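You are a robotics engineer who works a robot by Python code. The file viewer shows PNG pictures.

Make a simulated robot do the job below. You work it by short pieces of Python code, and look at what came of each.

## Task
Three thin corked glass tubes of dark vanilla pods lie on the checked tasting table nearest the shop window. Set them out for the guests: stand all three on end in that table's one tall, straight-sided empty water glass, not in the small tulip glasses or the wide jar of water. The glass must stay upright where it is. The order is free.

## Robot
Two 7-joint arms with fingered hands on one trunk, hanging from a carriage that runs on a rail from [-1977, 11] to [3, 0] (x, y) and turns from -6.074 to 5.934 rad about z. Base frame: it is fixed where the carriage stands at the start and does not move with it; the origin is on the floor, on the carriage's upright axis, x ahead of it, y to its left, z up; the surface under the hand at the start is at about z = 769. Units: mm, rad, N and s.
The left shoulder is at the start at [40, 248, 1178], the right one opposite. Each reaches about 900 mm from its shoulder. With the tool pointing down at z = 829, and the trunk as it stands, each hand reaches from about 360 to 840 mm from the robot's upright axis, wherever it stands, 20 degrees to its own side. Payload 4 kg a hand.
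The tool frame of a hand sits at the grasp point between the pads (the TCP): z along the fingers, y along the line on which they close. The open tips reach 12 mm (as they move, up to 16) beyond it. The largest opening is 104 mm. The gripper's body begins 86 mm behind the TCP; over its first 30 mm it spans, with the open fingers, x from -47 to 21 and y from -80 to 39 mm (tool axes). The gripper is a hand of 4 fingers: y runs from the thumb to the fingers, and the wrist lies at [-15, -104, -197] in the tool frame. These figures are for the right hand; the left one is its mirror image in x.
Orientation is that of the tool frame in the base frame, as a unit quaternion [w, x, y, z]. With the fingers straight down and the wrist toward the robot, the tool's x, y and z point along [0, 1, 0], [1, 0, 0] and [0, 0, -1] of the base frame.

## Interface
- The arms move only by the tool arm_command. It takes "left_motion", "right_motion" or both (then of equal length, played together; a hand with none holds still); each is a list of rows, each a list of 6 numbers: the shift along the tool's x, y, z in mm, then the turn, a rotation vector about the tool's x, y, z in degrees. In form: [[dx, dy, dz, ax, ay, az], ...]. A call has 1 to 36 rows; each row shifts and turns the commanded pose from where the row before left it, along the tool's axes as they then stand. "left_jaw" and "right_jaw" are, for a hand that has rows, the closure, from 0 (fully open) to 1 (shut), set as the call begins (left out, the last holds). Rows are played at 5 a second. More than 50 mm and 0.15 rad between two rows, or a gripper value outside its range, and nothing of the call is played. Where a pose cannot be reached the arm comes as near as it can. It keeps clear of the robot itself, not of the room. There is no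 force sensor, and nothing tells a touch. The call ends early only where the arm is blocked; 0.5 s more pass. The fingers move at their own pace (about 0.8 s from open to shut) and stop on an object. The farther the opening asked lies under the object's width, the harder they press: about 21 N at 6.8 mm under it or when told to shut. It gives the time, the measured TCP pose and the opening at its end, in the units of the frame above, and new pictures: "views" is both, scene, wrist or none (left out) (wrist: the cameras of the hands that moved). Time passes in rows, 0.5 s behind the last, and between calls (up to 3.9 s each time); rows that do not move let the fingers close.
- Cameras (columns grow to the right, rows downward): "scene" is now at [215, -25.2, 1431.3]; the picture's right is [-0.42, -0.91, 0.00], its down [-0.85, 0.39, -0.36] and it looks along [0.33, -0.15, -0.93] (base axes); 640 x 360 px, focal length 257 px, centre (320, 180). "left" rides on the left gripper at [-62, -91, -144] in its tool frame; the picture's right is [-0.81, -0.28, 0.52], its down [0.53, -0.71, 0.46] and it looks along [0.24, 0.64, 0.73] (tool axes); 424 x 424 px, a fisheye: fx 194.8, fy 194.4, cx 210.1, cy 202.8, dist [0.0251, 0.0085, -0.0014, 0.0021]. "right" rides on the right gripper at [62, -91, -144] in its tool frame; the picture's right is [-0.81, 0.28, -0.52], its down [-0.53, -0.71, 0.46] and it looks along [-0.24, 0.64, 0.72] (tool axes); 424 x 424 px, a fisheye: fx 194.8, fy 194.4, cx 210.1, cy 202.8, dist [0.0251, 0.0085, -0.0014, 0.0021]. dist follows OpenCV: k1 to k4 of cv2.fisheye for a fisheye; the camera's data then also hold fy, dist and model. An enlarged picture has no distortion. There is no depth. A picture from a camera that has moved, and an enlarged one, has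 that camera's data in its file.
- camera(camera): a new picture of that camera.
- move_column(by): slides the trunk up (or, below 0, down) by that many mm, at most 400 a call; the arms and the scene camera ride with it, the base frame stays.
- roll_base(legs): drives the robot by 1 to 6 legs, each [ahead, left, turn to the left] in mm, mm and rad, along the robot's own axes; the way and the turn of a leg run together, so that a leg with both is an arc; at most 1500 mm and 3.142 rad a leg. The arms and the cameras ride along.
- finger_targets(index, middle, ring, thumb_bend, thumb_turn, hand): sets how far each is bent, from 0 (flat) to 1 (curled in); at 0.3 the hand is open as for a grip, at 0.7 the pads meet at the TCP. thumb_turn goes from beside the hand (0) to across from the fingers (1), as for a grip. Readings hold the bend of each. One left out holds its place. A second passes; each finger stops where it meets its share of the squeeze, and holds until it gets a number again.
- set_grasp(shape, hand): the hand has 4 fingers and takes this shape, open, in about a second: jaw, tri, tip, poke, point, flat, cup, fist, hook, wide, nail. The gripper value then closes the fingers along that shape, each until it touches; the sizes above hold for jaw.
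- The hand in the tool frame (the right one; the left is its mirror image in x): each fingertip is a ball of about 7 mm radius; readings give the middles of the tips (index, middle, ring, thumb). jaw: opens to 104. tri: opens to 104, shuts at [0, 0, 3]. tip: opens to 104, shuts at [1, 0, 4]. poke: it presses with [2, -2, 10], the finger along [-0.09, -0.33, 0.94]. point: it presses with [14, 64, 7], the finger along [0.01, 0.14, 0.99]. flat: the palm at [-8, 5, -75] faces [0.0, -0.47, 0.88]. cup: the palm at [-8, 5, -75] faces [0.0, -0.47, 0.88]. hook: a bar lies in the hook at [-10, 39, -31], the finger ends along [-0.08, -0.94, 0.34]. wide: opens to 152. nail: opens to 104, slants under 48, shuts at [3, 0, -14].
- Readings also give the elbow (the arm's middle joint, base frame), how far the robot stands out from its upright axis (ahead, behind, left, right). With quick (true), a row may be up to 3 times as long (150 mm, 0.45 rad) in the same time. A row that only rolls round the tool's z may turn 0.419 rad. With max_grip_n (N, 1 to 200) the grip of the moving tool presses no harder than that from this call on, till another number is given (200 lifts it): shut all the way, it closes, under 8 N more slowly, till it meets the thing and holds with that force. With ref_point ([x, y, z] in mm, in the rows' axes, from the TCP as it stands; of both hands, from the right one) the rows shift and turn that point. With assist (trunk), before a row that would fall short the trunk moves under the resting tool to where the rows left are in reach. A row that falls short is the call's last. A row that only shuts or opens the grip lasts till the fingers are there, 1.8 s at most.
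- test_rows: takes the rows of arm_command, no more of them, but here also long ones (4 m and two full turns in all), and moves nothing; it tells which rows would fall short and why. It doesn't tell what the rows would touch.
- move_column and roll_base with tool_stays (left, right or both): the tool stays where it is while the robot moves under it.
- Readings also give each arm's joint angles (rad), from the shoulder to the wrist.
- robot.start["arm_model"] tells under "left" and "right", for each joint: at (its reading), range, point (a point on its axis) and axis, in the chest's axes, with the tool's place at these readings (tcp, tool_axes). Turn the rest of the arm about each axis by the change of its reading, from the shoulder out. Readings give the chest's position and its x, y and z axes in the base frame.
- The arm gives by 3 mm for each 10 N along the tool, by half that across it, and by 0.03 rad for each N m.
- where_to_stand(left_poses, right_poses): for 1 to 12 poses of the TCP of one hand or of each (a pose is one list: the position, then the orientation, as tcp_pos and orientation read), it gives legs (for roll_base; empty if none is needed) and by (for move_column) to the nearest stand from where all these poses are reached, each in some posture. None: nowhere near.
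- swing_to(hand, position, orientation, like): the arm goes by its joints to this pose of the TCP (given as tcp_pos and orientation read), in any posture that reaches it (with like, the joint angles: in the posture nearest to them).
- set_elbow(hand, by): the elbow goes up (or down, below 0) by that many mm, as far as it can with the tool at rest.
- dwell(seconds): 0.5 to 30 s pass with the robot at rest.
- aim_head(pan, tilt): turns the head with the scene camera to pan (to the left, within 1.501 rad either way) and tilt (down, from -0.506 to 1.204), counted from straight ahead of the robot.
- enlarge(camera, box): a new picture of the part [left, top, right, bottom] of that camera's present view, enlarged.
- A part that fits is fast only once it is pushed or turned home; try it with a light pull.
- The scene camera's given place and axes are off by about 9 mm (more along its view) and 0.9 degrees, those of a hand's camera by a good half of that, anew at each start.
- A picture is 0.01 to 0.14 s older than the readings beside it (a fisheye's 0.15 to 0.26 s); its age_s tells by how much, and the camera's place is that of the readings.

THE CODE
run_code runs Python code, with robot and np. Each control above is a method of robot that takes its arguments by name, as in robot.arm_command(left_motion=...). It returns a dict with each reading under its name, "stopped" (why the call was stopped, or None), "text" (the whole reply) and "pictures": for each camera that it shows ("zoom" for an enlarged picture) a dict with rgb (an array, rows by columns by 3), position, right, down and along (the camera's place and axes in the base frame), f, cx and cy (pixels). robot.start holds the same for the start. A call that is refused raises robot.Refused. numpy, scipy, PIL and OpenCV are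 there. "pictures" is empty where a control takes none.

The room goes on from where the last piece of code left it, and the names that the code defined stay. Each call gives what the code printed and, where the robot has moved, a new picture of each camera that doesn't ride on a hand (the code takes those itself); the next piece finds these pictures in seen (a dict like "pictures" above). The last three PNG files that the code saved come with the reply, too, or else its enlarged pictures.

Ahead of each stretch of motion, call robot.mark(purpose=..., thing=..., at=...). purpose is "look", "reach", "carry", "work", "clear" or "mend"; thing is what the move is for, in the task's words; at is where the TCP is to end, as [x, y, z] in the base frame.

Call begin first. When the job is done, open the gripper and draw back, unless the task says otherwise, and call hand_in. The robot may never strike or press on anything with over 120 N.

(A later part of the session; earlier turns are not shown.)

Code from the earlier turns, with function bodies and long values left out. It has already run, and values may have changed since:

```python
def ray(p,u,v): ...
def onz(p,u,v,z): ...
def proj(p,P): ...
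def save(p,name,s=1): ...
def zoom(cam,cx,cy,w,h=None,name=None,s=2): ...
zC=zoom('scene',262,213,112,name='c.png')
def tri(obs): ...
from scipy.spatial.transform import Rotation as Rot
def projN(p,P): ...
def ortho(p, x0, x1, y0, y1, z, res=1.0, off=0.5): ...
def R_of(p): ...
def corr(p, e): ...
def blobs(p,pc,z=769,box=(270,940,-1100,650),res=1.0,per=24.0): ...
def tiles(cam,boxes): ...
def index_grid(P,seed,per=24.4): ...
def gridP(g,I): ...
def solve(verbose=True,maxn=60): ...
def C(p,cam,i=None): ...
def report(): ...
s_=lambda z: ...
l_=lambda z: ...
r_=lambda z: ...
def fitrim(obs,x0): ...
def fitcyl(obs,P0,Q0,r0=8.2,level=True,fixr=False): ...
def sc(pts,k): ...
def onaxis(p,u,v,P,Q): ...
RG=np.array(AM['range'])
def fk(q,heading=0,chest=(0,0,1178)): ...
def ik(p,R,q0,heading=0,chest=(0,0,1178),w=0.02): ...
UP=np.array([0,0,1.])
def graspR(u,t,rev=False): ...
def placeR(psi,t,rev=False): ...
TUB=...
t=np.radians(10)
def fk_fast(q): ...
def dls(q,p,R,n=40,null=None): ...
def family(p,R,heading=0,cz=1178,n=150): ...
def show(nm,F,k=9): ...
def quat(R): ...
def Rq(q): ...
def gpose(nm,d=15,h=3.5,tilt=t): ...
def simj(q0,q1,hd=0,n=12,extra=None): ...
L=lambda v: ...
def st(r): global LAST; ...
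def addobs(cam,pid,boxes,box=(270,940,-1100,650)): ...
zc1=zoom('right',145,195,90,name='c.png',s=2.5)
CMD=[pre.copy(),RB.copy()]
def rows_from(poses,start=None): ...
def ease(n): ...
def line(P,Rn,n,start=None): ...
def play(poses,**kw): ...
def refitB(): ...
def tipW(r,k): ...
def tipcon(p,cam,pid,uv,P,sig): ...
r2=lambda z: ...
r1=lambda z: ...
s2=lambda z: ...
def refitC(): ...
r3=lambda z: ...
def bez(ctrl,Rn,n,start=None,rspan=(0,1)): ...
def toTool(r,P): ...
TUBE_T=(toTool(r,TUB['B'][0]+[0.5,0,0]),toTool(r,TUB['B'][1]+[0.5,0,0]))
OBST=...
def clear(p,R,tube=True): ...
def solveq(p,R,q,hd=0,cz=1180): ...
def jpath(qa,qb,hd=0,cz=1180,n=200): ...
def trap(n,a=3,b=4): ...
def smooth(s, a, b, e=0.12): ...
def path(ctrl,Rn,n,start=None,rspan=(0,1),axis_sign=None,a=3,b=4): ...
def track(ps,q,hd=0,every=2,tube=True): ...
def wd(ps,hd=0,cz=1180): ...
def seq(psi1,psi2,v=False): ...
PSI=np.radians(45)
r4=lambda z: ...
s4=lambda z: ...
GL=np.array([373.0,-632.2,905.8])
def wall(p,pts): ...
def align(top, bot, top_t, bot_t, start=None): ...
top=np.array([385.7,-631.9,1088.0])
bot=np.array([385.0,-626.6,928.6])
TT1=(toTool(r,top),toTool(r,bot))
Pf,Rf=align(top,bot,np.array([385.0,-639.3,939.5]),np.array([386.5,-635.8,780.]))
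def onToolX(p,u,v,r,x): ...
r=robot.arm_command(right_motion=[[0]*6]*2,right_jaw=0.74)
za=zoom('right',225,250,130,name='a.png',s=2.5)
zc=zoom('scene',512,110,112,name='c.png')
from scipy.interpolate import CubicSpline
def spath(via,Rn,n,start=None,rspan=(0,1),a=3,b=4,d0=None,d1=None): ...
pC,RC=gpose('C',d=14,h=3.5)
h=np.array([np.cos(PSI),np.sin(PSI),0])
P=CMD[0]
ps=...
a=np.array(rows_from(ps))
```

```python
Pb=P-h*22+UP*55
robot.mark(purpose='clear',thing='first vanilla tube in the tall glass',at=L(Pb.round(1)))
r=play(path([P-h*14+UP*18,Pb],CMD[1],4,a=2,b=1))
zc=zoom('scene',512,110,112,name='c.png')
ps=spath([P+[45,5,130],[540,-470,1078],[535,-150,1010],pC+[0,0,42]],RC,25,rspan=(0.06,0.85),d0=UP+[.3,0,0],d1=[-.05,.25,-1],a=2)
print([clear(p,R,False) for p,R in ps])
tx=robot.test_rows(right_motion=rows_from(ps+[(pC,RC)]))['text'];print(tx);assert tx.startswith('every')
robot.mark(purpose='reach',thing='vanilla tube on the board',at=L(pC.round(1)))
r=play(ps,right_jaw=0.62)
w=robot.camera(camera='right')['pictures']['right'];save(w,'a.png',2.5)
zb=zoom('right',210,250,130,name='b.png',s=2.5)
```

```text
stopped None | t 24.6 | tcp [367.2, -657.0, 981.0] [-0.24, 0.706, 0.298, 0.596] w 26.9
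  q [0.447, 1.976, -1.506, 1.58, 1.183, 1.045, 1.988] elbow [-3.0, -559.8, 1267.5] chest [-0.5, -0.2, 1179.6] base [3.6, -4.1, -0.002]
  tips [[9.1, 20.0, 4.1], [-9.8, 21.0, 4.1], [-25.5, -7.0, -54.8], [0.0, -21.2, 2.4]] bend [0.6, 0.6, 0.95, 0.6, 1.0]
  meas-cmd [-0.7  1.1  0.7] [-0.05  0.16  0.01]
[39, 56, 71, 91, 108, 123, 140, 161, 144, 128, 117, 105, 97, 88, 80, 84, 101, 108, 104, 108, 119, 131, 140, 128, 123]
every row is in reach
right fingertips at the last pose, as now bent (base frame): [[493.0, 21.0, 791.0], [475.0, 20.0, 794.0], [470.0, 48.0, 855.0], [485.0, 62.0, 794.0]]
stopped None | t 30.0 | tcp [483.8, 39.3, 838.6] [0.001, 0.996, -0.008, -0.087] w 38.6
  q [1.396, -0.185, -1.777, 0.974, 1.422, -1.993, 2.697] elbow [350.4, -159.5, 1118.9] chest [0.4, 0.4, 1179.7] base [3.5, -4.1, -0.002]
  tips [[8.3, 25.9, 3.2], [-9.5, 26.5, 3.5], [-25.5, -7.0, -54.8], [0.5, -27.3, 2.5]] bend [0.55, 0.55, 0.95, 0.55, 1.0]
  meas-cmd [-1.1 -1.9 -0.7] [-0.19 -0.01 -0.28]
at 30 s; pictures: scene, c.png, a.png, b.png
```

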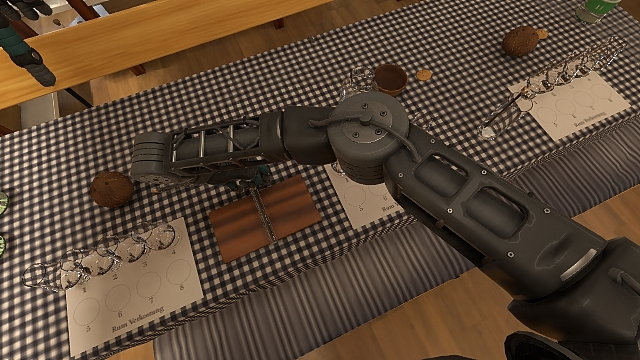

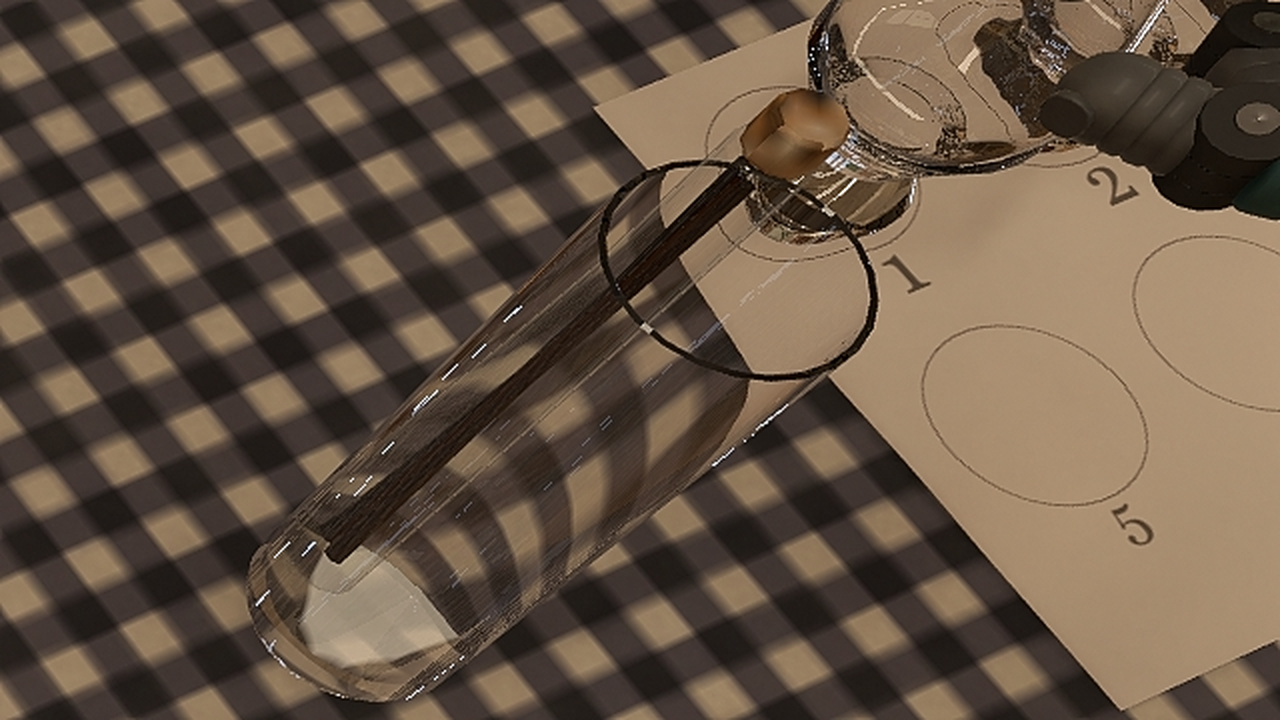

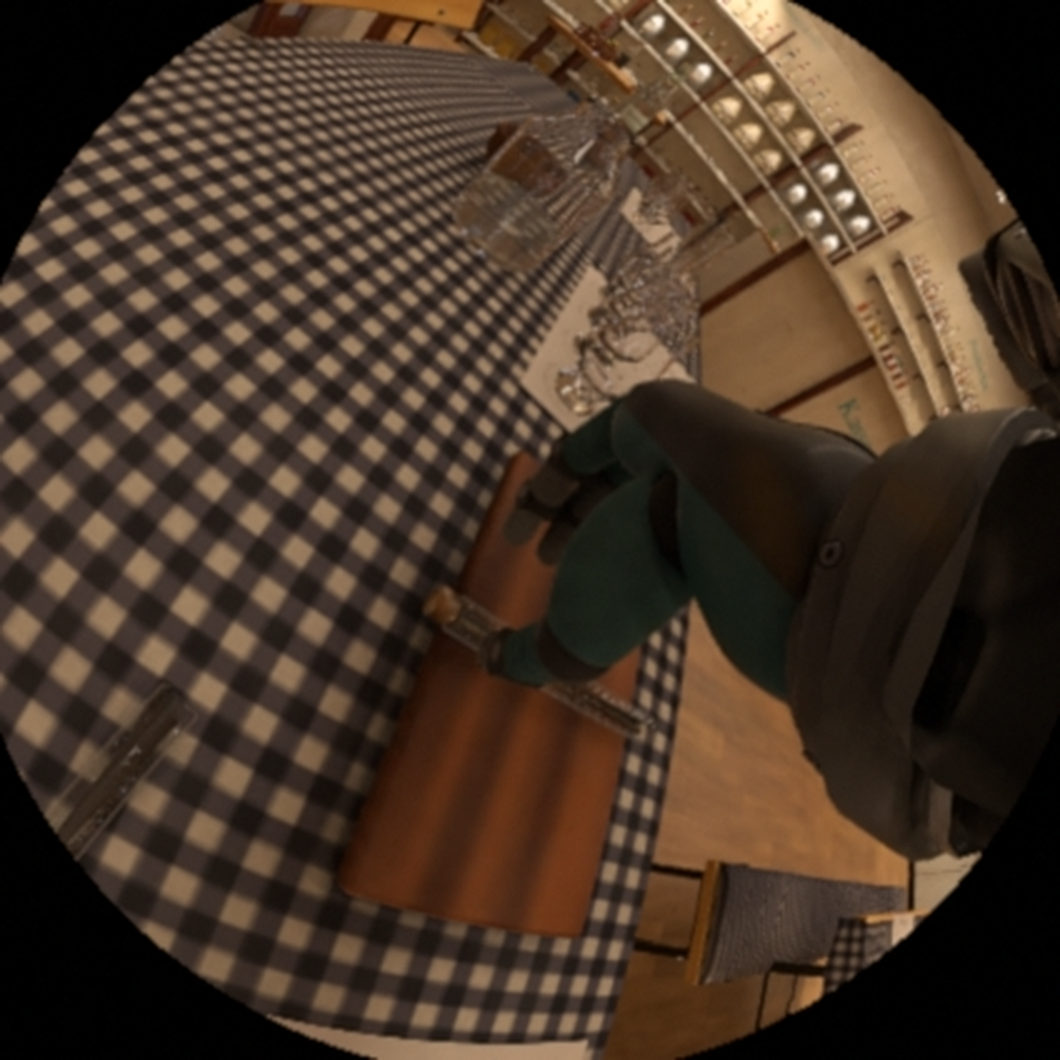

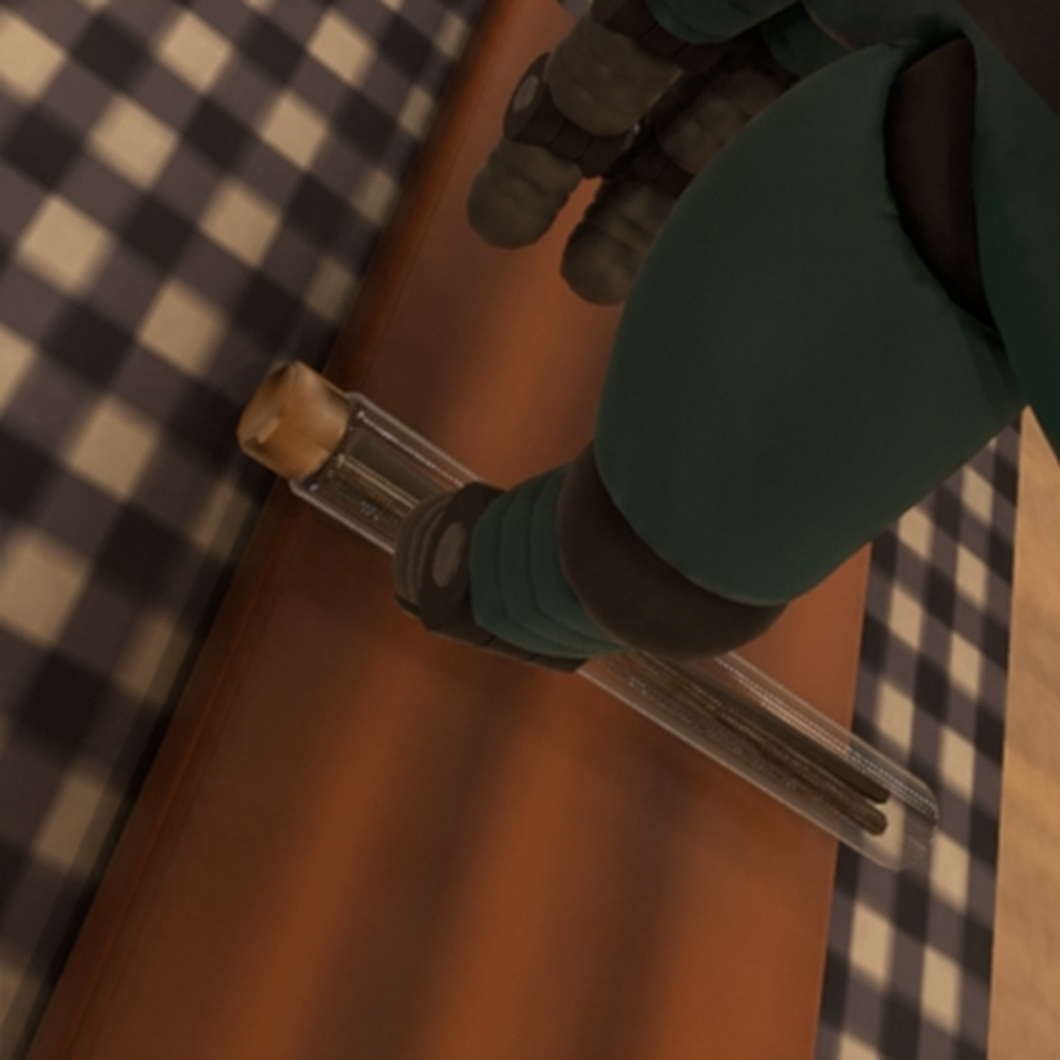

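```python
T5=addobs('right','right5',[[20,100,120,200],[70,150,170,250],[60,240,150,330],[100,60,190,150],[230,250,290,310]])
solve()
r5=lambda z:C(z,'right','right5')
zs=zoom('scene',262,213,112,name='a.png')
f=fitcyl([(s_(zC),sc([(508,100),(738,708),(580,78),(816,678)],2)),(r1(zc1),sc([(192,206),(765,835),(275,143),(838,775)],2.5)),(r5(zb),sc([(358,395),(470,473),(735,655),(920,780),(293,492),(390,553),(582,674),(885,866)],2.5))],[499,41,795],[337,44,795])
print(f[0].round(1),f[1].round(1),round(f[2],2),np.round(f[3],1))
print(onaxis(s_(zC),524/2,46/2,*f[:2]),onaxis(r5(zb),268/2.5,405/2.5,*f[:2]),onaxis(s_(zC),779/2,697/2,*f[:2]))
f2=fitcyl([(s_(zC),sc([(508,100),(738,708),(580,78),(816,678)],2)),(C(zb,'right'),sc([(358,395),(470,473),(735,655),(920,780),(293,492),(390,553),(582,674),(885,866)],2.5))],[499,41,795],[337,44,795]);print(f2[:3])
```

```text
[(41, [-1.2, 0.5]), (18, [-0.8, 0.2]), (8, [-0.6, -0.4]), (69, [-3.5, 4.2]), (5, [0.5, 0.0])]
g [576.394 -99.408 766.813  -0.037  24.398  24.393] sd [0.335 0.314 0.497 0.001 0.025 0.025]
scene [ 0.1 -0.4  9.9] [-0.37 -0.1   0.83] sd [0.5 0.5 0.9]
left [-2.6  0.5  5.1] [0.16 0.3  0.23] sd [0.9 0.8 0.8]
right [ 2.1  2.4 -9.8] [-0.09 -0.07  0.57] sd [0.3 0.3 0.5]
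  left0 [-0.1  0.   0.1] [0.03 0.05 0.04]
  right0 [-0.1 -0.3  0.2] [-0.04  0.01  0.06]
  right1 [ 0.5 -0.4 -1.2] [-0.33 -0.15 -0.04]
  right3 [-0.9  0.2  0.9] [ 0.04 -0.11  0.16]
  right4 [-0.8 -0.1  0.2] [ 0.03 -0.17 -0.13]
  right5 [-0.3  0.2 -0.2] [0.34 0.18 0.04]
  scene0 [-0.7  1.   0.1] [0.04 0.02 0.01]
  scene2 [-0.1 -0.3 -0.4] [-0.04  0.01 -0.02]
  scene4 [ 0.8 -0.8  0.4] [-0.02 -0.04  0.04]
rms mm [0.73, 0.74, 0.6, 0.66, 0.5, 0.57, 0.65, 0.77, 0.99, 1.0, 0.56, 0.76, 0.68, 0.68, 0.71, 0.39, 0.49, 0.47, 0.59, 0.36, 0.45, 0.59, 0.63, 0.36, 0.71, 0.57, 0.42, 0.73, 0.73, 0.82, 0.55, 0.42, 0.6, 0.43, 0.25, 0.41, 0.47, 1.02]
[499.   41.1 792.2] [337.   42.7 792.3] 8.62 [-0.8 -0.   0.  -0.2 -0.2  0.1  0.4 -0.1 -0.1 -0.2  0.   0.5  0.5  0.4  0.  -0.4 -0.2]
[499.58752477  41.07401565 792.20340864] [498.03532057  41.08955938 792.2041088 ] [339.42440688  42.67788437 792.27565427]
(array([499.00433679,  41.23418672, 789.72722402]), array([336.97841891,  42.83462092, 789.75997382]), np.float64(8.672005336684528))
at 30 s; pictures: a.png
```

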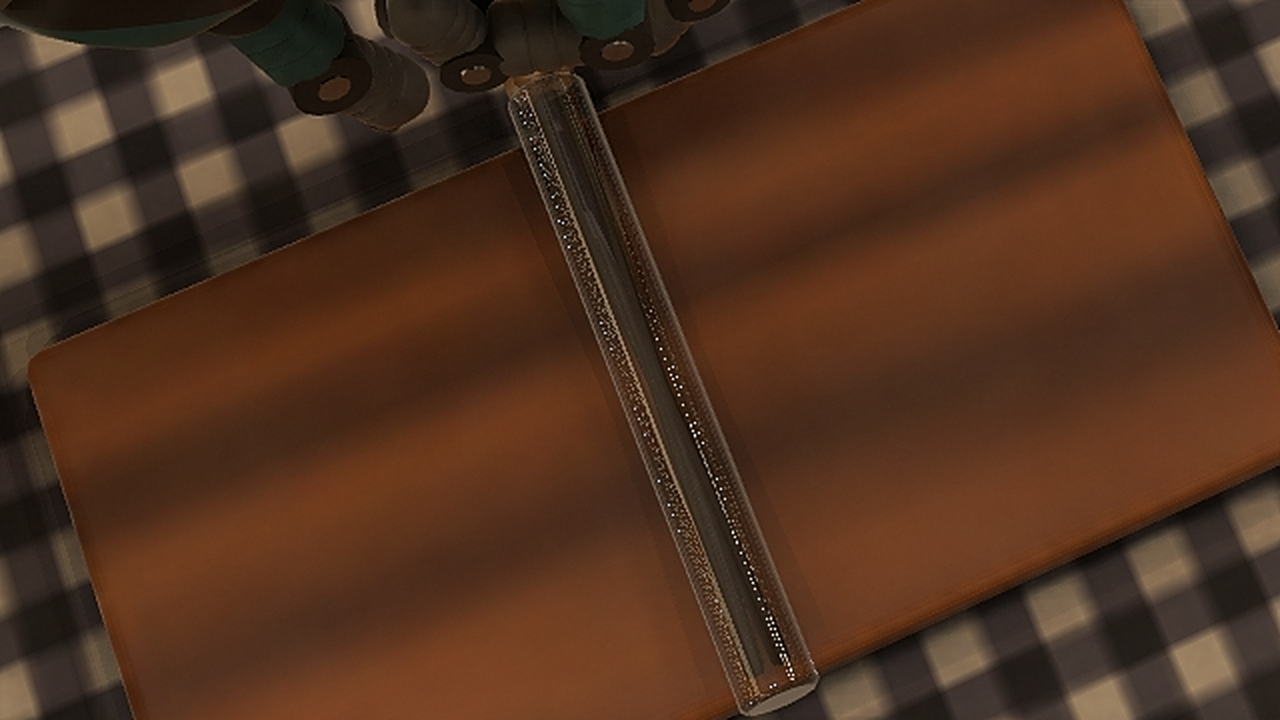

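```python
pC=np.array([484.9,41.2,796.3]);tgt=pC+[0.4,0.7,0.2]
ps=path([tgt+[0,0,20],tgt],RC,4,a=1,b=2)
r=play(ps)
zb=zoom('right',200,230,120,name='b.png',s=2.5)
zs=zoom('scene',256,190,80,name='a.png')
```

```text
stopped None | t 31.2 | tcp [486.2, 42.5, 796.6] [0.0, 0.996, -0.008, -0.087] w 38.5
  q [1.323, -0.223, -1.792, 0.878, 1.36, -1.948, 2.66] elbow [336.6, -145.5, 1090.0] chest [0.5, 0.6, 1175.5] base [3.6, -4.1, -0.002]
  tips [[8.3, 25.9, 3.2], [-9.5, 26.5, 3.5], [-25.5, -7.0, -54.8], [0.5, -27.3, 2.5]] bend [0.55, 0.55, 0.95, 0.55, 1.0]
  meas-cmd [0.9 0.6 0.1] [-0.08 -0.02 -0.29]
at 31 s; pictures: scene, b.png, a.png
```

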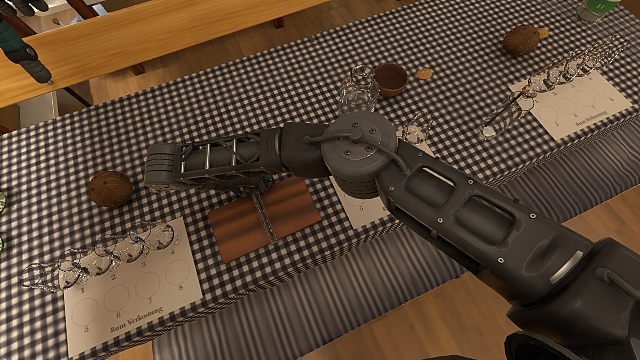

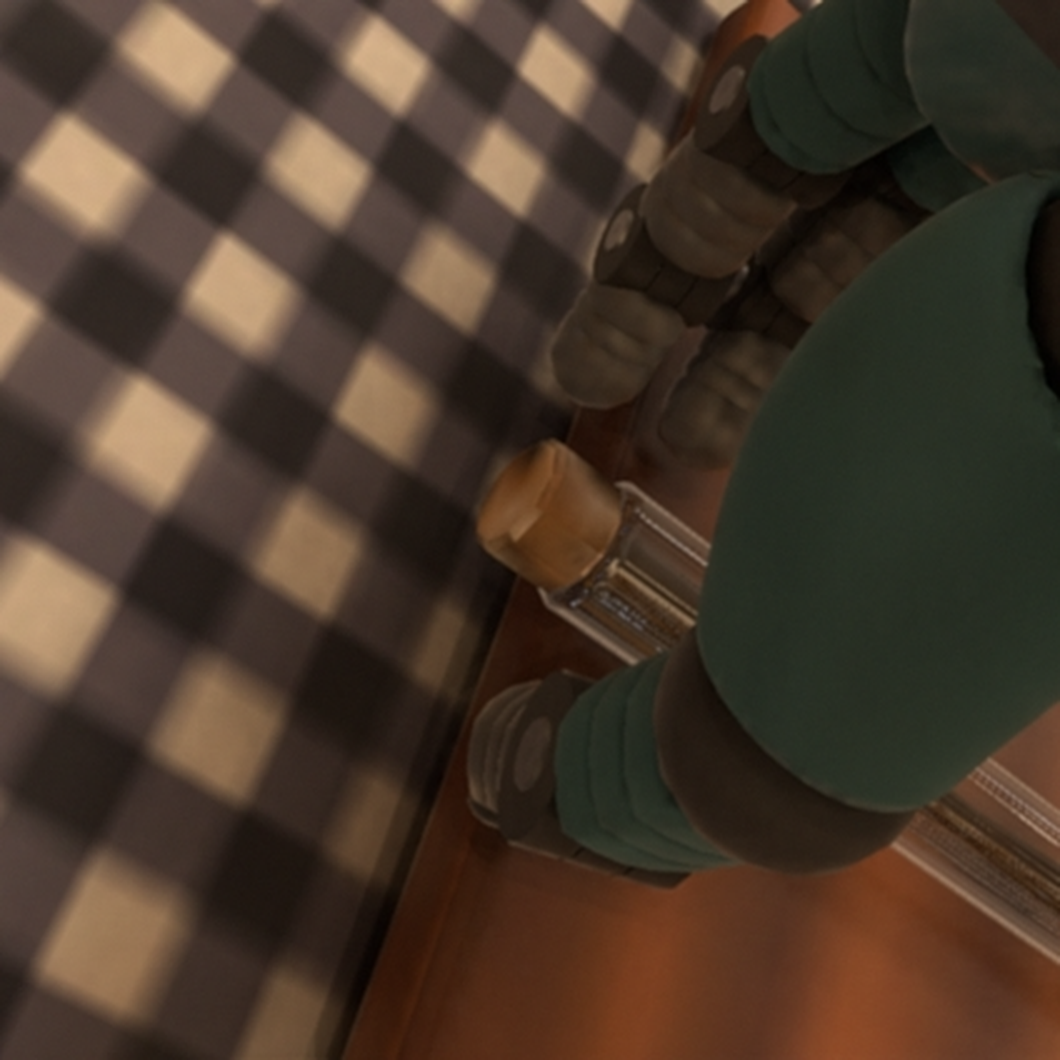

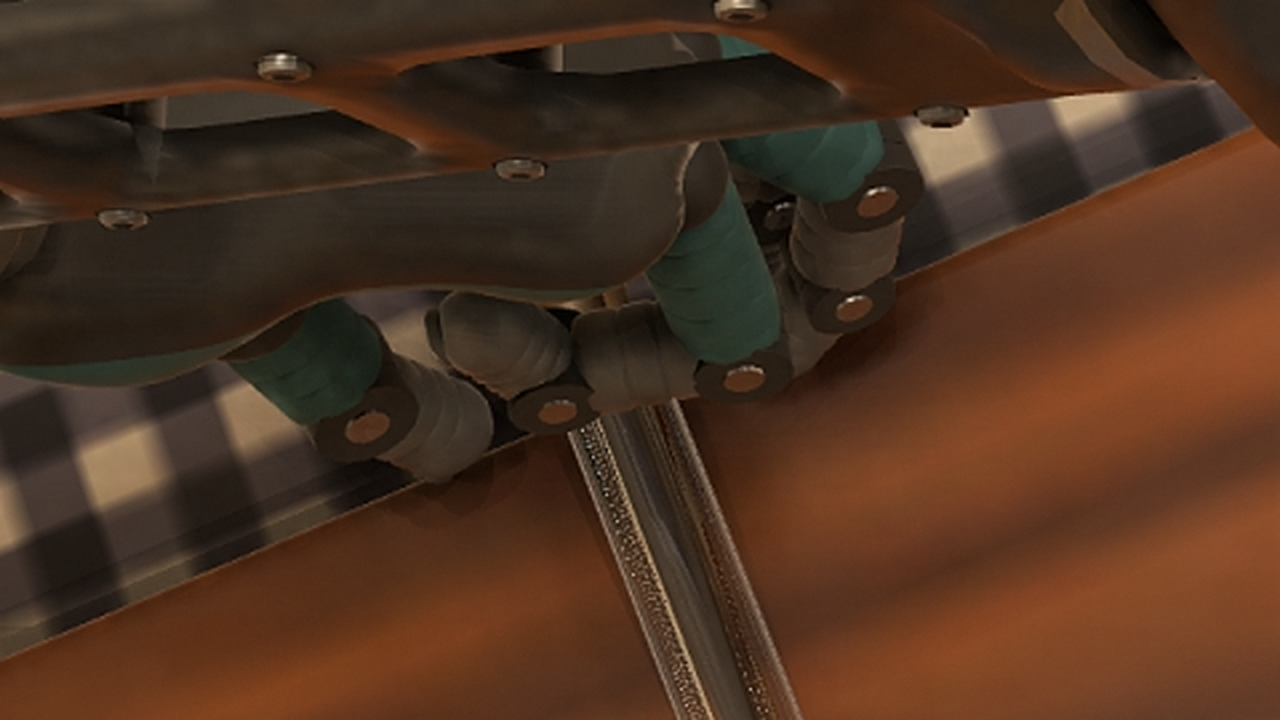

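```python
r=robot.arm_command(right_motion=[[0]*6],right_jaw=1.0,max_grip_n=10);st(r)
zb=zoom('right',200,230,120,name='b.png',s=2.5)
PSI=np.radians(2);Rp=placeR(PSI,t)
hov=np.array([GL[0]-9,GL[1]+6,1100.])
p0=CMD[0].copy()
ps=spath([p0+[5,-25,130],[540,-200,1060],[540,-480,1110],hov],Rp,27,rspan=(0.14,0.95),d0=UP,d1=[-1,-.45,-.1])
print([clear(p,R) for p,R in ps]);print(wd(ps));print(np.array([p for p,_ in ps]).round(0).T);print(np.array([p+R@TUBE_T[1] for p,R in ps]).round(0).T)
a=np.array(rows_from(ps));print('max',np.linalg.norm(a[:,:3],axis=1).max(),np.linalg.norm(a[:,3:],axis=1).max())
print(robot.test_rows(right_motion=rows_from(ps+line(hov-[0,0,175],Rp,4,start=ps[-1])))['text'])
```

```text
stopped None | t 33.1 | tcp [486.3, 42.5, 796.7] [0.0, 0.996, -0.008, -0.087] w 11.3
  q [1.323, -0.223, -1.792, 0.88, 1.36, -1.948, 2.662] elbow [336.6, -145.5, 1090.0] chest [0.6, 0.6, 1175.4] base [3.6, -4.1, -0.002]
  tips [[8.6, 12.2, 3.9], [-9.1, 12.3, 4.3], [-25.1, -7.6, -61.0], [0.0, -16.3, 2.9]] bend [0.66, 0.66, 0.99, 0.65, 1.0]
[104, 118, 132, 139, 135, 133, 133, 133, 116, 100, 92, 92, 93, 82, 73, 72, 84, 93, 98, 109, 94, 63, 35, 17, 12, 11, 10]
[635, 630, 621, 610, 595, 575, 550, 525, 501, 479, 458, 439, 423, 409, 397, 386, 376, 366, 355, 342, 330, 320, 314, 312, 312, 313, 313]
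[[ 485.  485.  486.  488.  491.  496.  502.  510.  518.  526.  534.  543.  550.  557.  562.  564.  563.  555.  541.  520.  494.  465.  433.  406.  385.  371.
   364.]
 [  42.   41.   38.   30.   15.   -7.  -36.  -68. -103. -138. -175. -212. -249. -287. -325. -364. -402. -441. -477. -511. -540. -566. -589. -605. -616. -623.
  -626.]
 [ 806.  826.  855.  894.  930.  962.  988. 1009. 1026. 1041. 1053. 1063. 1073. 1082. 1090. 1097. 1103. 1107. 1110. 1111. 1110. 1109. 1106. 1104. 1102. 1101.
  1100.]]
[[ 342.  342.  343.  345.  348.  354.  362.  372.  384.  397.  410.  425.  439.  454.  467.  478.  486.  489.  485.  475.  460.  442.  422.  404.  389.  376.
   368.]
 [  44.   43.   40.   32.   17.   -5.  -34.  -66. -101. -137. -174. -211. -248. -286. -324. -363. -402. -440. -477. -510. -539. -565. -588. -604. -615. -622.
  -625.]
 [ 802.  821.  851.  889.  922.  945.  960.  970.  976.  980.  982.  982.  983.  983.  983.  983.  982.  980.  978.  975.  971.  967.  964.  961.  959.  958.
   957.]]
max 39.3389582864888 4.653097934048365
right hand would fall short: row 31 (row 31: joint 2, 7 at its end (1 is at the shoulder); short by 22.0 mm and 0.0 rad; another posture of the arm reaches the last pose; with assist the robot looks for a place from which the rows are in reach)
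right fingertips at the last pose, as now bent (base frame): [[370.0, -638.0, 933.0], [367.0, -638.0, 916.0], [299.0, -621.0, 911.0], [366.0, -610.0, 925.0]]
at 33 s; pictures: scene, b.png
```

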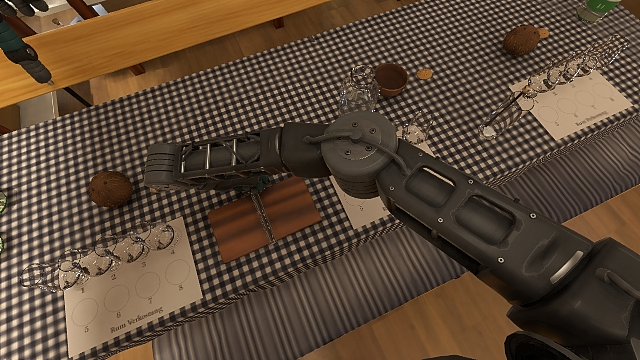

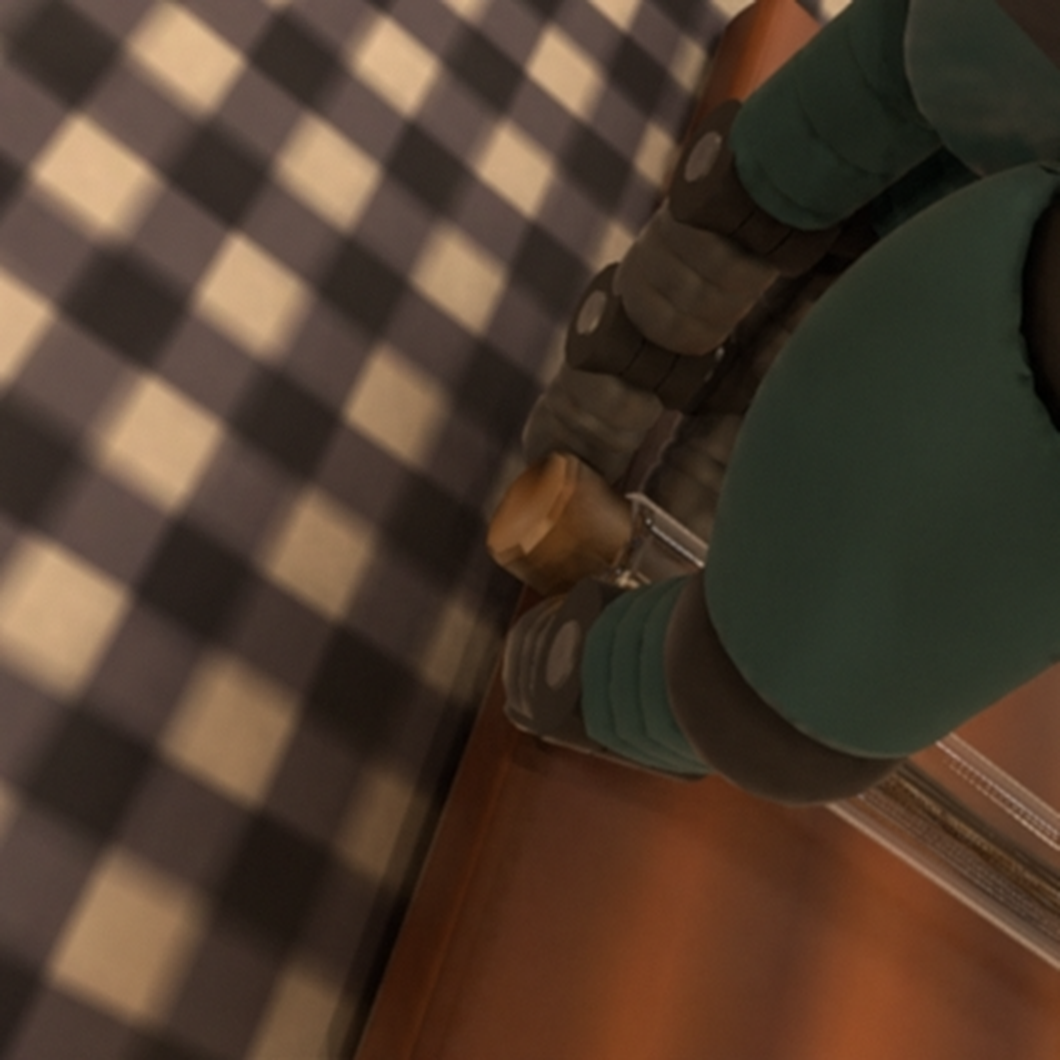

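```python
def fin(psi,top,depth=925.5):
    Rp=placeR(np.radians(psi),t);h=np.array([np.cos(np.radians(psi)),np.sin(np.radians(psi)),0]);rt=np.cross(h,UP)
    return np.r_[GL[:2]+top,depth]-3.5*h+2*rt,Rp
qn=np.array(LAST['right_joint angles'])
for psi in (2,8,14):
  for nm,via,rs in (('a',[p0+[5,-25,130],[540,-200,1060],[540,-480,1110]],(0.14,0.95)),('b',[p0+[5,-25,130],[580,-200,1080],[580,-500,1110]],(0.1,0.65)),('c',[p0+[5,-25,130],[640,-200,1080],[620,-520,1110]],(0.1,0.55)),('d',[p0+[5,-25,130],[520,-200,1030],[500,-500,1090]],(0.3,1.0))):
    Pf,Rp=fin(psi,np.array([-9.5,12.5]));hv=np.r_[Pf[:2],1098.]
    ps=spath(via+[hv],Rp,28,rspan=rs,d0=UP,d1=[-1,-.45,-.1])
    print(psi,nm,robot.test_rows(right_motion=rows_from(ps+line(Pf-[0,0,3],Rp,4,start=ps[-1])))['text'].split('\n')[0][:130])
Pf,Rp=fin(2,np.array([-9.5,12.5]));hv=np.r_[Pf[:2],1098.]
qa=solveq(p0+[0,-20,150],CMD[1],qn);print(qa.round(2))
for qb0 in ([0.06,0.15,1.22,2.23,0.84,-1.19,0.92],[-0.4,0.34,1.13,2.23,0.93,-0.83,1.26]):
    qb=solveq(hv,Rp,qb0);J=jpath(qa,qb,n=15)
    print(qb.round(2),'rot',round(sum(np.degrees(Rot.from_matrix(J[i][1].T@J[i+1][1]).magnitude()) for i in range(14))),'len',round(sum(np.linalg.norm(J[i][0]-J[i+1][0]) for i in range(14))))
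    for p,R in J[::2]:print('   ',p.round(0),'tip',(p+R@TUBE_T[1]).round(0),'z',R[:,2].round(2),clear(p,R))
```

```text
2 a right hand would fall short: row 32 (row 32: joint 2, 7 at its end (1 is at the shoulder); short by 32.0 mm and 0.0 rad; another p
2 b every row is in reach
2 c every row is in reach
2 d right hand would fall short: row 32 (row 32: joint 2, 7 at its end (1 is at the shoulder); short by 33.0 mm and 0.0 rad; another p
8 a right hand would fall short: row 32 (row 32: joint 2, 7 at its end (1 is at the shoulder); short by 35.0 mm and 0.0 rad; another p
8 b every row is in reach
8 c every row is in reach
8 d right hand would fall short: row 32 (row 32: joint 2, 7 at its end (1 is at the shoulder); short by 35.0 mm and 0.0 rad; another p
14 a right hand would fall short: row 32 (row 32: joint 2, 7 at its end (1 is at the shoulder); short by 32.0 mm and 0.0 rad; another p
14 b every row is in reach
14 c every row is in reach
14 d right hand would fall short: row 32 (row 32: joint 2, 7 at its end (1 is at the shoulder); short by 24.0 mm and 0.017 rad; another
[ 1.54 -0.07 -1.64  1.16  1.49 -2.16  2.74]
[ 0.08  0.06  1.17  2.39  0.59 -1.17  1.06] rot 232 len 1186
    [485.  22. 947.] tip [342.  24. 942.] z [-0.17  0.   -0.98] 147
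    [440. 125. 977.] tip [303.  83. 981.] z [-0.37  0.43 -0.82] 132
    [ 446.  162. 1065.] tip [ 317.  108. 1035.] z [-0.43  0.75 -0.5 ] 165
    [ 505.  109. 1151.] tip [ 383.   88. 1080.] z [-0.3   0.94 -0.16] 252
    [ 577.  -37. 1189.] tip [ 480.    2. 1090.] z [0.   1.   0.09] 223
    [ 599. -243. 1165.] tip [ 553. -167. 1053.] z [0.42 0.89 0.17] 141
    [ 526. -457. 1116.] tip [ 530. -397.  986.] z [0.82 0.57 0.06] 60
    [ 360. -622. 1098.] tip [ 365. -621.  955.] z [ 0.98  0.03 -0.17] 8
[-0.34  0.26  1.1   2.39  0.6  -0.92  1.48] rot 228 len 1121
    [485.  22. 947.] tip [342.  24. 942.] z [-0.17  0.   -0.98] 147
    [440. 119. 946.] tip [300.  89. 956.] z [-0.36  0.47 -0.81] 112
    [ 454.  153. 1003.] tip [315. 121. 994.] z [-0.37  0.82 -0.44] 124
    [ 524.   93. 1054.] tip [ 386.   99. 1019.] z [-0.14  0.99 -0.08] 199
    [ 594.  -63. 1058.] tip [ 479.    1. 1002.] z [0.23 0.97 0.13] 112
    [ 595. -277. 1031.] tip [ 534. -177.  949.] z [0.61 0.78 0.13] 26
    [ 503. -486. 1029.] tip [ 496. -408.  909.] z [ 0.89  0.45 -0.01] 25
    [ 360. -622. 1098.] tip [ 365. -621.  955.] z [ 0.98  0.03 -0.17] 8
at 33 s; pictures: scene
```

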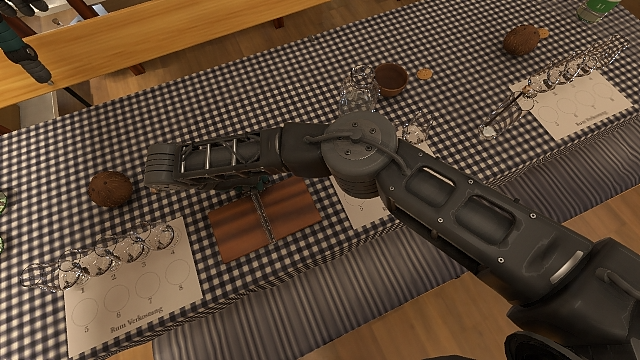

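```python
PSI=np.radians(3)
Pf,Rp=fin(3,np.array([-9.5,12.5]));hv=np.r_[Pf[:2],1103.]
ps=spath([p0+[8,-25,135],[565,-190,1100],[570,-490,1135],hv],Rp,28,rspan=(0.11,0.66),d0=UP,d1=[-1,-.45,-.2])
print([clear(p,R) for p,R in ps]);print(wd(ps));print(np.array([p+R@TUBE_T[1] for p,R in ps]).round(0).T)
a=np.array(rows_from(ps));print('max',np.linalg.norm(a[:,:3],axis=1).max(),np.linalg.norm(a[:,3:],axis=1).max())
tx=robot.test_rows(right_motion=rows_from(ps+line(Pf-[0,0,3],Rp,6,start=ps[-1])))['text'];print(tx)
```

```text
[105, 119, 133, 139, 138, 141, 148, 133, 111, 95, 90, 93, 71, 45, 43, 44, 49, 71, 102, 133, 151, 126, 87, 50, 25, 17, 14, 13]
[635, 629, 621, 606, 583, 556, 530, 504, 479, 455, 432, 411, 393, 379, 369, 363, 362, 363, 364, 359, 349, 337, 326, 316, 311, 309, 309, 309]
[[ 342.  343.  343.  346.  352.  363.  377.  395.  414.  436.  459.  483.  508.  532.  555.  576.  593.  598.  588.  568.  540.  508.  473.  437.  408.  386.
   372.  365.]
 [  44.   43.   40.   31.   18.   -2.  -26.  -54.  -86. -119. -154. -191. -228. -266. -305. -345. -385. -424. -463. -498. -527. -551. -571. -588. -602. -611.
  -618. -621.]
 [ 802.  822.  852.  887.  912.  931.  946.  958.  968.  975.  979.  983.  985.  987.  989.  990.  992.  994.  993.  991.  988.  984.  979.  973.  968.  964.
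   961.  960.]]
max 40.3604977656294 6.6100008355016415
right hand would fall short: row 20 (row 20: joint 7 at its end (1 is at the shoulder); short by 26.0 mm and 0.0 rad; another posture of the arm reaches the last pose; with assist the robot looks for a place from which the rows are in reach)
right fingertips at the last pose, as now bent (base frame): [[366.0, -634.0, 930.0], [363.0, -634.0, 913.0], [295.0, -618.0, 909.0], [362.0, -606.0, 922.0]]
at 33 s; pictures: scene
```

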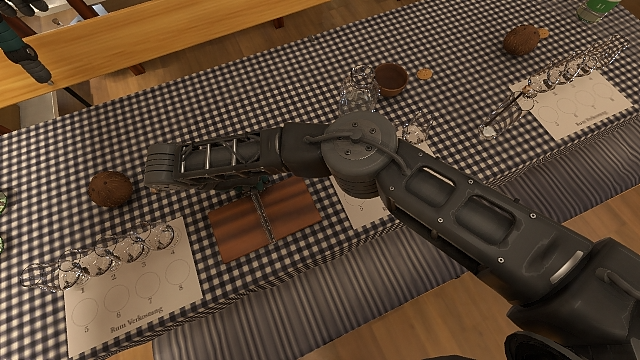

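```python
import time,itertools
t0=time.time();good=[]
for xm,zm,r1_,n in itertools.product((580,620,660),(1095,1120),(0.5,0.58,0.66),(30,)):
    ps=spath([p0+[10,-25,135],[xm-10,-190,zm-20],[xm,-490,zm+10],hv],Rp,n,rspan=(0.1,r1_),d0=UP,d1=[-1,-.4,-.1])
    a=np.array(rows_from(ps));cl_=min(clear(p,R) for p,R in ps[:-7])
    tx=robot.test_rows(right_motion=rows_from(ps+line(Pf-[0,0,3],Rp,6,start=ps[-1])))['text'].split('\n')[0]
    print(xm,zm,r1_,cl_,np.linalg.norm(a[:,3:],axis=1).max().round(1),tx[:110])
print(time.time()-t0)
```

```text
580 1095 0.5 2 8.5 right hand would fall short: row 8, 9, 10, 11, 12, 13, 14, 15, 18, 32, 33, 34, 35, 36 (row 8: the arm would me
580 1095 0.58 4 7.1 right hand would fall short: row 10, 11, 12, 13, 14, 15, 16, 17, 18, 31, 32, 33, 34, 35, 36 (row 10: joint 3, 
580 1095 0.66 12 6.1 every row is in reach
580 1120 0.5 31 8.5 right hand would fall short: row 8, 9, 10, 11, 12, 13, 14, 15, 19, 31, 32, 33, 34, 35, 36 (row 8: the arm woul
580 1120 0.58 32 7.1 right hand would fall short: row 10, 11, 12, 13, 14, 15, 16, 17, 18, 28, 29, 30, 31, 32, 33, 34, 35, 36 (row 1
580 1120 0.66 41 6.1 every row is in reach
620 1095 0.5 4 8.5 right hand would fall short: row 9, 10, 11, 12, 13, 14, 15, 17, 29, 30, 31, 32, 33, 34, 35, 36 (row 9: the arm
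620 1095 0.58 4 7.1 every row is in reach
620 1095 0.66 12 6.1 every row is in reach
620 1120 0.5 32 8.5 right hand would fall short: row 9, 10, 11, 12, 13, 14, 15, 17, 28, 29, 30, 31, 32, 33, 34, 35, 36 (row 9: the
620 1120 0.58 33 7.1 right hand would fall short: row 22 (row 22: joint 7 at its end (1 is at the shoulder); short by 26.0 mm and 0
620 1120 0.66 40 6.1 right hand would fall short: row 22 (row 22: joint 7 at its end (1 is at the shoulder); short by 26.0 mm and 0
660 1095 0.5 38 8.5 every row is in reach
660 1095 0.58 14 7.1 every row is in reach
660 1095 0.66 12 6.1 every row is in reach
660 1120 0.5 50 8.5 right hand would fall short: row 22 (row 22: joint 7 at its end (1 is at the shoulder); short by 8.0 mm and 0.
660 1120 0.58 36 7.1 right hand would fall short: row 22 (row 22: joint 7 at its end (1 is at the shoulder); short by 8.0 mm and 0.
660 1120 0.66 40 6.1 right hand would fall short: row 22 (row 22: joint 7 at its end (1 is at the shoulder); short by 8.0 mm and 0.
12.595463275909424
at 33 s; pictures: scene
```

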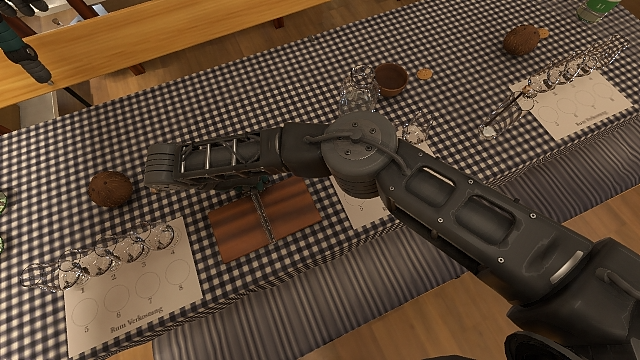

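```python
def Rpe(psi,e,t=t):
    h=np.array([np.cos(psi),np.sin(psi),0]);u=np.cos(e)*h+np.sin(e)*UP;w=-np.sin(e)*h+np.cos(e)*UP
    z=-w*np.cos(t)-u*np.sin(t);x=u*np.cos(t)-w*np.sin(t);return np.stack([x,np.cross(z,x),z],1)
def step(q,p,R):
    q=q.copy();free=np.ones(7,bool)
    for k in range(12):
        a,B,pts,J=fk_fast(q);Rd=R@B.T;e=np.r_[(p-a)/200,0.5*np.array([Rd[2,1]-Rd[1,2],Rd[0,2]-Rd[2,0],Rd[1,0]-Rd[0,1]])]
        if np.linalg.norm(e)<5e-4:break
        Jf=J*free;dq=Jf.T@np.linalg.solve(Jf@Jf.T+1e-4*np.eye(6),e);dq*=min(1,0.3/max(1e-9,np.abs(dq).max()));q+=dq
        hit=(q<RG[:,0]+.01)|(q>RG[:,1]-.01);free&=~hit;q=np.clip(q,RG[:,0]+.01,RG[:,1]-.01)
    return q,np.linalg.norm(e),pts
def simtrack(ps,q,hd=0,cz=1180):
    H=Rot.from_euler('z',hd).as_matrix();Q=[np.array(q,float)];E=[];EL=[]
    for p,R in ps:
        q,e,pts=step(Q[-1],H.T@(p-[0,0,cz]),H.T@R);Q.append(q);E.append(e);EL.append(H@pts[3]+[0,0,cz])
    Q=np.array(Q);M=np.minimum(Q-RG[:,0],RG[:,1]-Q).min(1)[1:]
    return Q[1:],np.array(E),M,np.array(EL),np.abs(np.diff(Q,axis=0)).max(1)
psi0=np.arctan2(CMD[1][1,0],CMD[1][0,0])
def carry(x1,y1,z1,x2,z2,e1,bump,sb,n=30,psiF=PSI,hv_=None):
    P=[p for p,_ in spath([p0+[5,-10,125],[x1,y1,z1],[x2,-480,z2],hv if hv_ is None else hv_],CMD[1],n,d0=UP,d1=[-1,-.45,-.1])]
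    out=[]
    for i,p in enumerate(P):
        s=(i+1)/n;e=np.pi/2*smooth(s,0.06,e1,0.2)
        b=smooth(s,0.06,sb,0.3)*(1-smooth(s,sb,1.0,0.3))
        out.append((p,Rpe(psi0+(psiF-psi0)*s+bump*b,e)))
    return out
rs=np.random.RandomState(0);resu=[];t0=time.time()
while time.time()-t0<45:
    par=(rs.uniform(500,680),rs.uniform(-220,-80),rs.uniform(1040,1130),rs.uniform(520,660),rs.uniform(1100,1150),rs.uniform(.4,.95),rs.uniform(0,1.2),rs.uniform(.3,.6))
    ps=carry(*par);a=np.array(rows_from(ps))
    if np.linalg.norm(a[:,3:],axis=1).max()>8.5 or np.linalg.norm(a[:,:3],axis=1).max()>49:continue
    Q,E,M,EL,D=simtrack(ps+line(Pf,Rp,4,start=ps[-1]),qn)
    if E.max()>3e-3:continue
    resu.append((M[8:].min(),D.max(),EL[-1],min(clear(p,R) for p,R in ps[:-7]),par,Q[-1]))
resu.sort(key=lambda o:-o[0]);print(len(resu))
for o in resu[:14]:print(round(o[0],2),round(o[1],2),o[2].round(0),o[3],np.round(o[4],2).tolist(),o[5].round(2))
```

```text
9
0.13 0.41 [ -49. -558. 1229.] 52 [552.77, -175.72, 1105.76, 547.95, 1143.2, 0.72, 1.16, 0.6] [ 0.95  1.97 -1.94  2.12  2.28  1.05  0.89]
0.13 0.6 [ -53. -557. 1226.] -2 [599.64, -212.37, 1057.21, 604.56, 1133.11, 0.72, 1.04, 0.6] [ 1.    1.98 -1.97  2.12  2.28  1.04  0.88]
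0.13 0.73 [ -19. -561. 1248.] 5 [529.22, -179.28, 1056.18, 568.37, 1124.0, 0.69, 1.02, 0.57] [ 0.66  1.94 -1.72  2.12  2.31  1.13  0.97]
0.08 0.83 [-101. -542. 1184.] 20 [525.54, -169.35, 1074.35, 652.62, 1113.21, 0.66, 0.97, 0.54] [ 1.41  2.09 -2.23  2.12  2.24  0.89  0.72]
0.05 0.27 [-121. -531. 1161.] 57 [613.92, -182.7, 1121.86, 626.53, 1103.39, 0.83, 1.16, 0.58] [ 1.56  2.16 -2.31  2.12  2.23  0.81  0.64]
0.01 0.96 [-153. -362.  944.] 11 [577.08, -96.65, 1040.66, 524.68, 1129.51, 0.57, 0.3, 0.38] [-0.76  0.29  0.78  2.12  0.02 -0.27  2.14]
0.01 0.84 [-156. -366.  948.] 39 [552.5, -188.9, 1119.18, 541.81, 1114.03, 0.61, 0.33, 0.36] [-0.77  0.31  0.77  2.12 -0.04 -0.27  2.21]
0.01 1.11 [-161. -379.  959.] 30 [526.63, -137.25, 1104.24, 592.02, 1105.7, 0.68, 0.52, 0.4] [-0.81  0.35  0.76  2.12 -0.2  -0.28  2.41]
0.01 0.75 [-161. -377.  958.] 29 [610.87, -101.59, 1112.64, 553.42, 1102.55, 0.55, 0.21, 0.31] [-0.81  0.34  0.76  2.12 -0.18 -0.27  2.39]
at 33 s; pictures: none, as the robot has not moved
```

```python
def mk(xm,zm,r1_,n=30):return spath([p0+[10,-25,135],[xm-10,-190,zm-20],[xm,-490,zm+10],hv],Rp,n,rspan=(0.1,r1_),d0=UP,d1=[-1,-.4,-.1])
for xm,zm,r1_ in itertools.product((540,560,580,600),(1108,1120),(0.66,0.72,0.78)):
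    ps=mk(xm,zm,r1_);cl_=min(clear(p,R) for p,R in ps[:-7])
    tx=robot.test_rows(right_motion=rows_from(ps+line(Pf-[0,0,3],Rp,6,start=ps[-1])))['text'].split('\n')[0]
    print(xm,zm,r1_,cl_,tx[:120])
ps=mk(580,1115,.68);Q,E,M,EL,D=simtrack(ps+line(Pf,Rp,4,start=ps[-1]),qn)
for i in range(0,34,2):print(i+1,Q[i].round(2),EL[i].round(0),round(E[i],4),round(D[i],2))
```

```text
540 1108 0.66 28 right hand would fall short: row 11, 12, 13, 14, 15, 16, 17, 18, 19, 20, 32, 33, 34, 35, 36 (row 11: joint 3, 7 at its e
540 1108 0.72 37 right hand would fall short: row 12, 13, 14, 15, 16, 17, 18, 19, 20, 21, 32, 33, 34, 35, 36 (row 12: joint 3, 7 at its e
540 1108 0.78 49 right hand would fall short: row 35, 36 (row 35: joint 2, 7 at its end (1 is at the shoulder); short by 11.0 mm and 0.0 
540 1120 0.66 42 right hand would fall short: row 11, 12, 13, 14, 15, 16, 17, 18, 19, 20, 32, 33, 34, 35, 36 (row 11: joint 3, 7 at its e
540 1120 0.72 50 right hand would fall short: row 12, 13, 14, 15, 16, 17, 18, 19, 20, 21, 32, 33, 34, 35, 36 (row 12: joint 3, 7 at its e
540 1120 0.78 61 right hand would fall short: row 35, 36 (row 35: joint 2, 7 at its end (1 is at the shoulder); short by 11.0 mm and 0.0 
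560 1108 0.66 27 right hand would fall short: row 11, 12, 13, 14, 15, 16, 17, 18, 19, 20, 32, 33, 34, 35, 36 (row 11: joint 3, 7 at its e
560 1108 0.72 32 right hand would fall short: row 21 (row 21: joint 7 at its end (1 is at the shoulder); short by 20.0 mm and 0.017 rad; 
560 1108 0.78 41 right hand would fall short: row 35, 36 (row 35: joint 2, 7 at its end (1 is at the shoulder); short by 11.0 mm and 0.0 
560 1120 0.66 41 right hand would fall short: row 11, 12, 13, 14, 15, 16, 17, 18, 19, 20, 30, 31, 32, 33, 34, 35, 36 (row 11: joint 3, 7 
560 1120 0.72 47 right hand would fall short: row 21 (row 21: joint 7 at its end (1 is at the shoulder); short by 17.0 mm and 0.017 rad; 
560 1120 0.78 55 right hand would fall short: row 35, 36 (row 35: joint 2, 7 at its end (1 is at the shoulder); short by 11.0 mm and 0.0 
580 1108 0.66 27 every row is in reach
580 1108 0.72 32 right hand would fall short: row 21 (row 21: joint 7 at its end (1 is at the shoulder); short by 8.0 mm and 0.017 rad; a
580 1108 0.78 38 right hand would fall short: row 35, 36 (row 35: joint 2, 7 at its end (1 is at the shoulder); short by 11.0 mm and 0.0 
580 1120 0.66 41 every row is in reach
580 1120 0.72 47 right hand would fall short: row 21 (row 21: joint 7 at its end (1 is at the shoulder); short by 6.0 mm and 0.0 rad; ano
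580 1120 0.78 53 right hand would fall short: row 35, 36 (row 35: joint 2, 7 at its end (1 is at the shoulder); short by 11.0 mm and 0.0 
600 1108 0.66 27 every row is in reach
600 1108 0.72 32 every row is in reach
600 1108 0.78 38 right hand would fall short: row 35, 36 (row 35: joint 2, 7 at its end (1 is at the shoulder); short by 11.0 mm and 0.0 
600 1120 0.66 40 every row is in reach
600 1120 0.72 46 right hand would fall short: row 22 (row 22: joint 7 at its end (1 is at the shoulder); short by 33.0 mm and 0.0 rad; an
600 1120 0.78 52 right hand would fall short: row 35, 36 (row 35: joint 2, 7 at its end (1 is at the shoulder); short by 11.0 mm and 0.0 
1 [ 1.33 -0.21 -1.79  0.9   1.36 -1.95  2.67] [ 340. -150. 1100.] 0.0002 0.02
3 [ 1.43 -0.17 -1.78  1.    1.46 -2.    2.7 ] [ 351. -163. 1131.] 0.0 0.08
5 [ 1.63 -0.07 -1.81  1.22  1.57 -2.    2.81] [ 362. -197. 1191.] 0.0 0.13
7 [ 1.76  0.09 -1.78  1.47  1.52 -1.99  2.93] [ 361. -247. 1236.] 0.0 0.12
9 [ 1.88  0.26 -1.8   1.68  1.43 -1.96  2.99] [ 348. -303. 1272.] 0.0002 0.1
11 [ 1.87  0.47 -1.74  1.86  1.18 -1.99  2.99] [ 331. -368. 1264.] 0.0 0.11
13 [ 1.91  0.68 -1.79  2.01  0.98 -1.91  2.99] [ 298. -428. 1265.] 0.0001 0.11
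15 [ 1.93  0.9  -1.85  2.11  0.72 -1.78  2.99] [ 254. -483. 1251.] 0.0003 0.13
17 [ 1.84  1.13 -1.83  2.16  0.42 -1.62  2.99] [ 202. -529. 1216.] 0.0 0.16
19 [ 1.34  1.35 -1.39  2.16  0.11 -1.42  2.99] [ 140. -558. 1162.] 0.0 0.33
21 [ 0.09  1.49 -0.16  2.17  0.04 -1.21  2.99] [  73. -571. 1151.] 0.0001 0.81
23 [ 2.19  1.86 -2.22  2.24  0.03 -1.05  2.89] [  -6. -566. 1125.] 0.0001 0.16
25 [ 2.12  2.15 -2.1   2.32  0.07 -0.88  2.71] [ -85. -534. 1086.] 0.0001 0.14
27 [ 2.01  2.38 -1.97  2.37  0.15 -0.7   2.6 ] [-149. -493. 1077.] 0.0 0.1
29 [ 1.94  2.49 -1.91  2.38  0.2  -0.59  2.55] [-181. -468. 1083.] 0.0 0.05
31 [ 2.    2.55 -2.03  2.35  0.09 -0.52  2.56] [-185. -452. 1062.] 0.0001 0.13
33 [ 2.05  2.56 -2.33  2.2  -0.5  -0.43  2.99] [-179. -446. 1042.] 0.0118 0.27
at 33 s; pictures: scene
```

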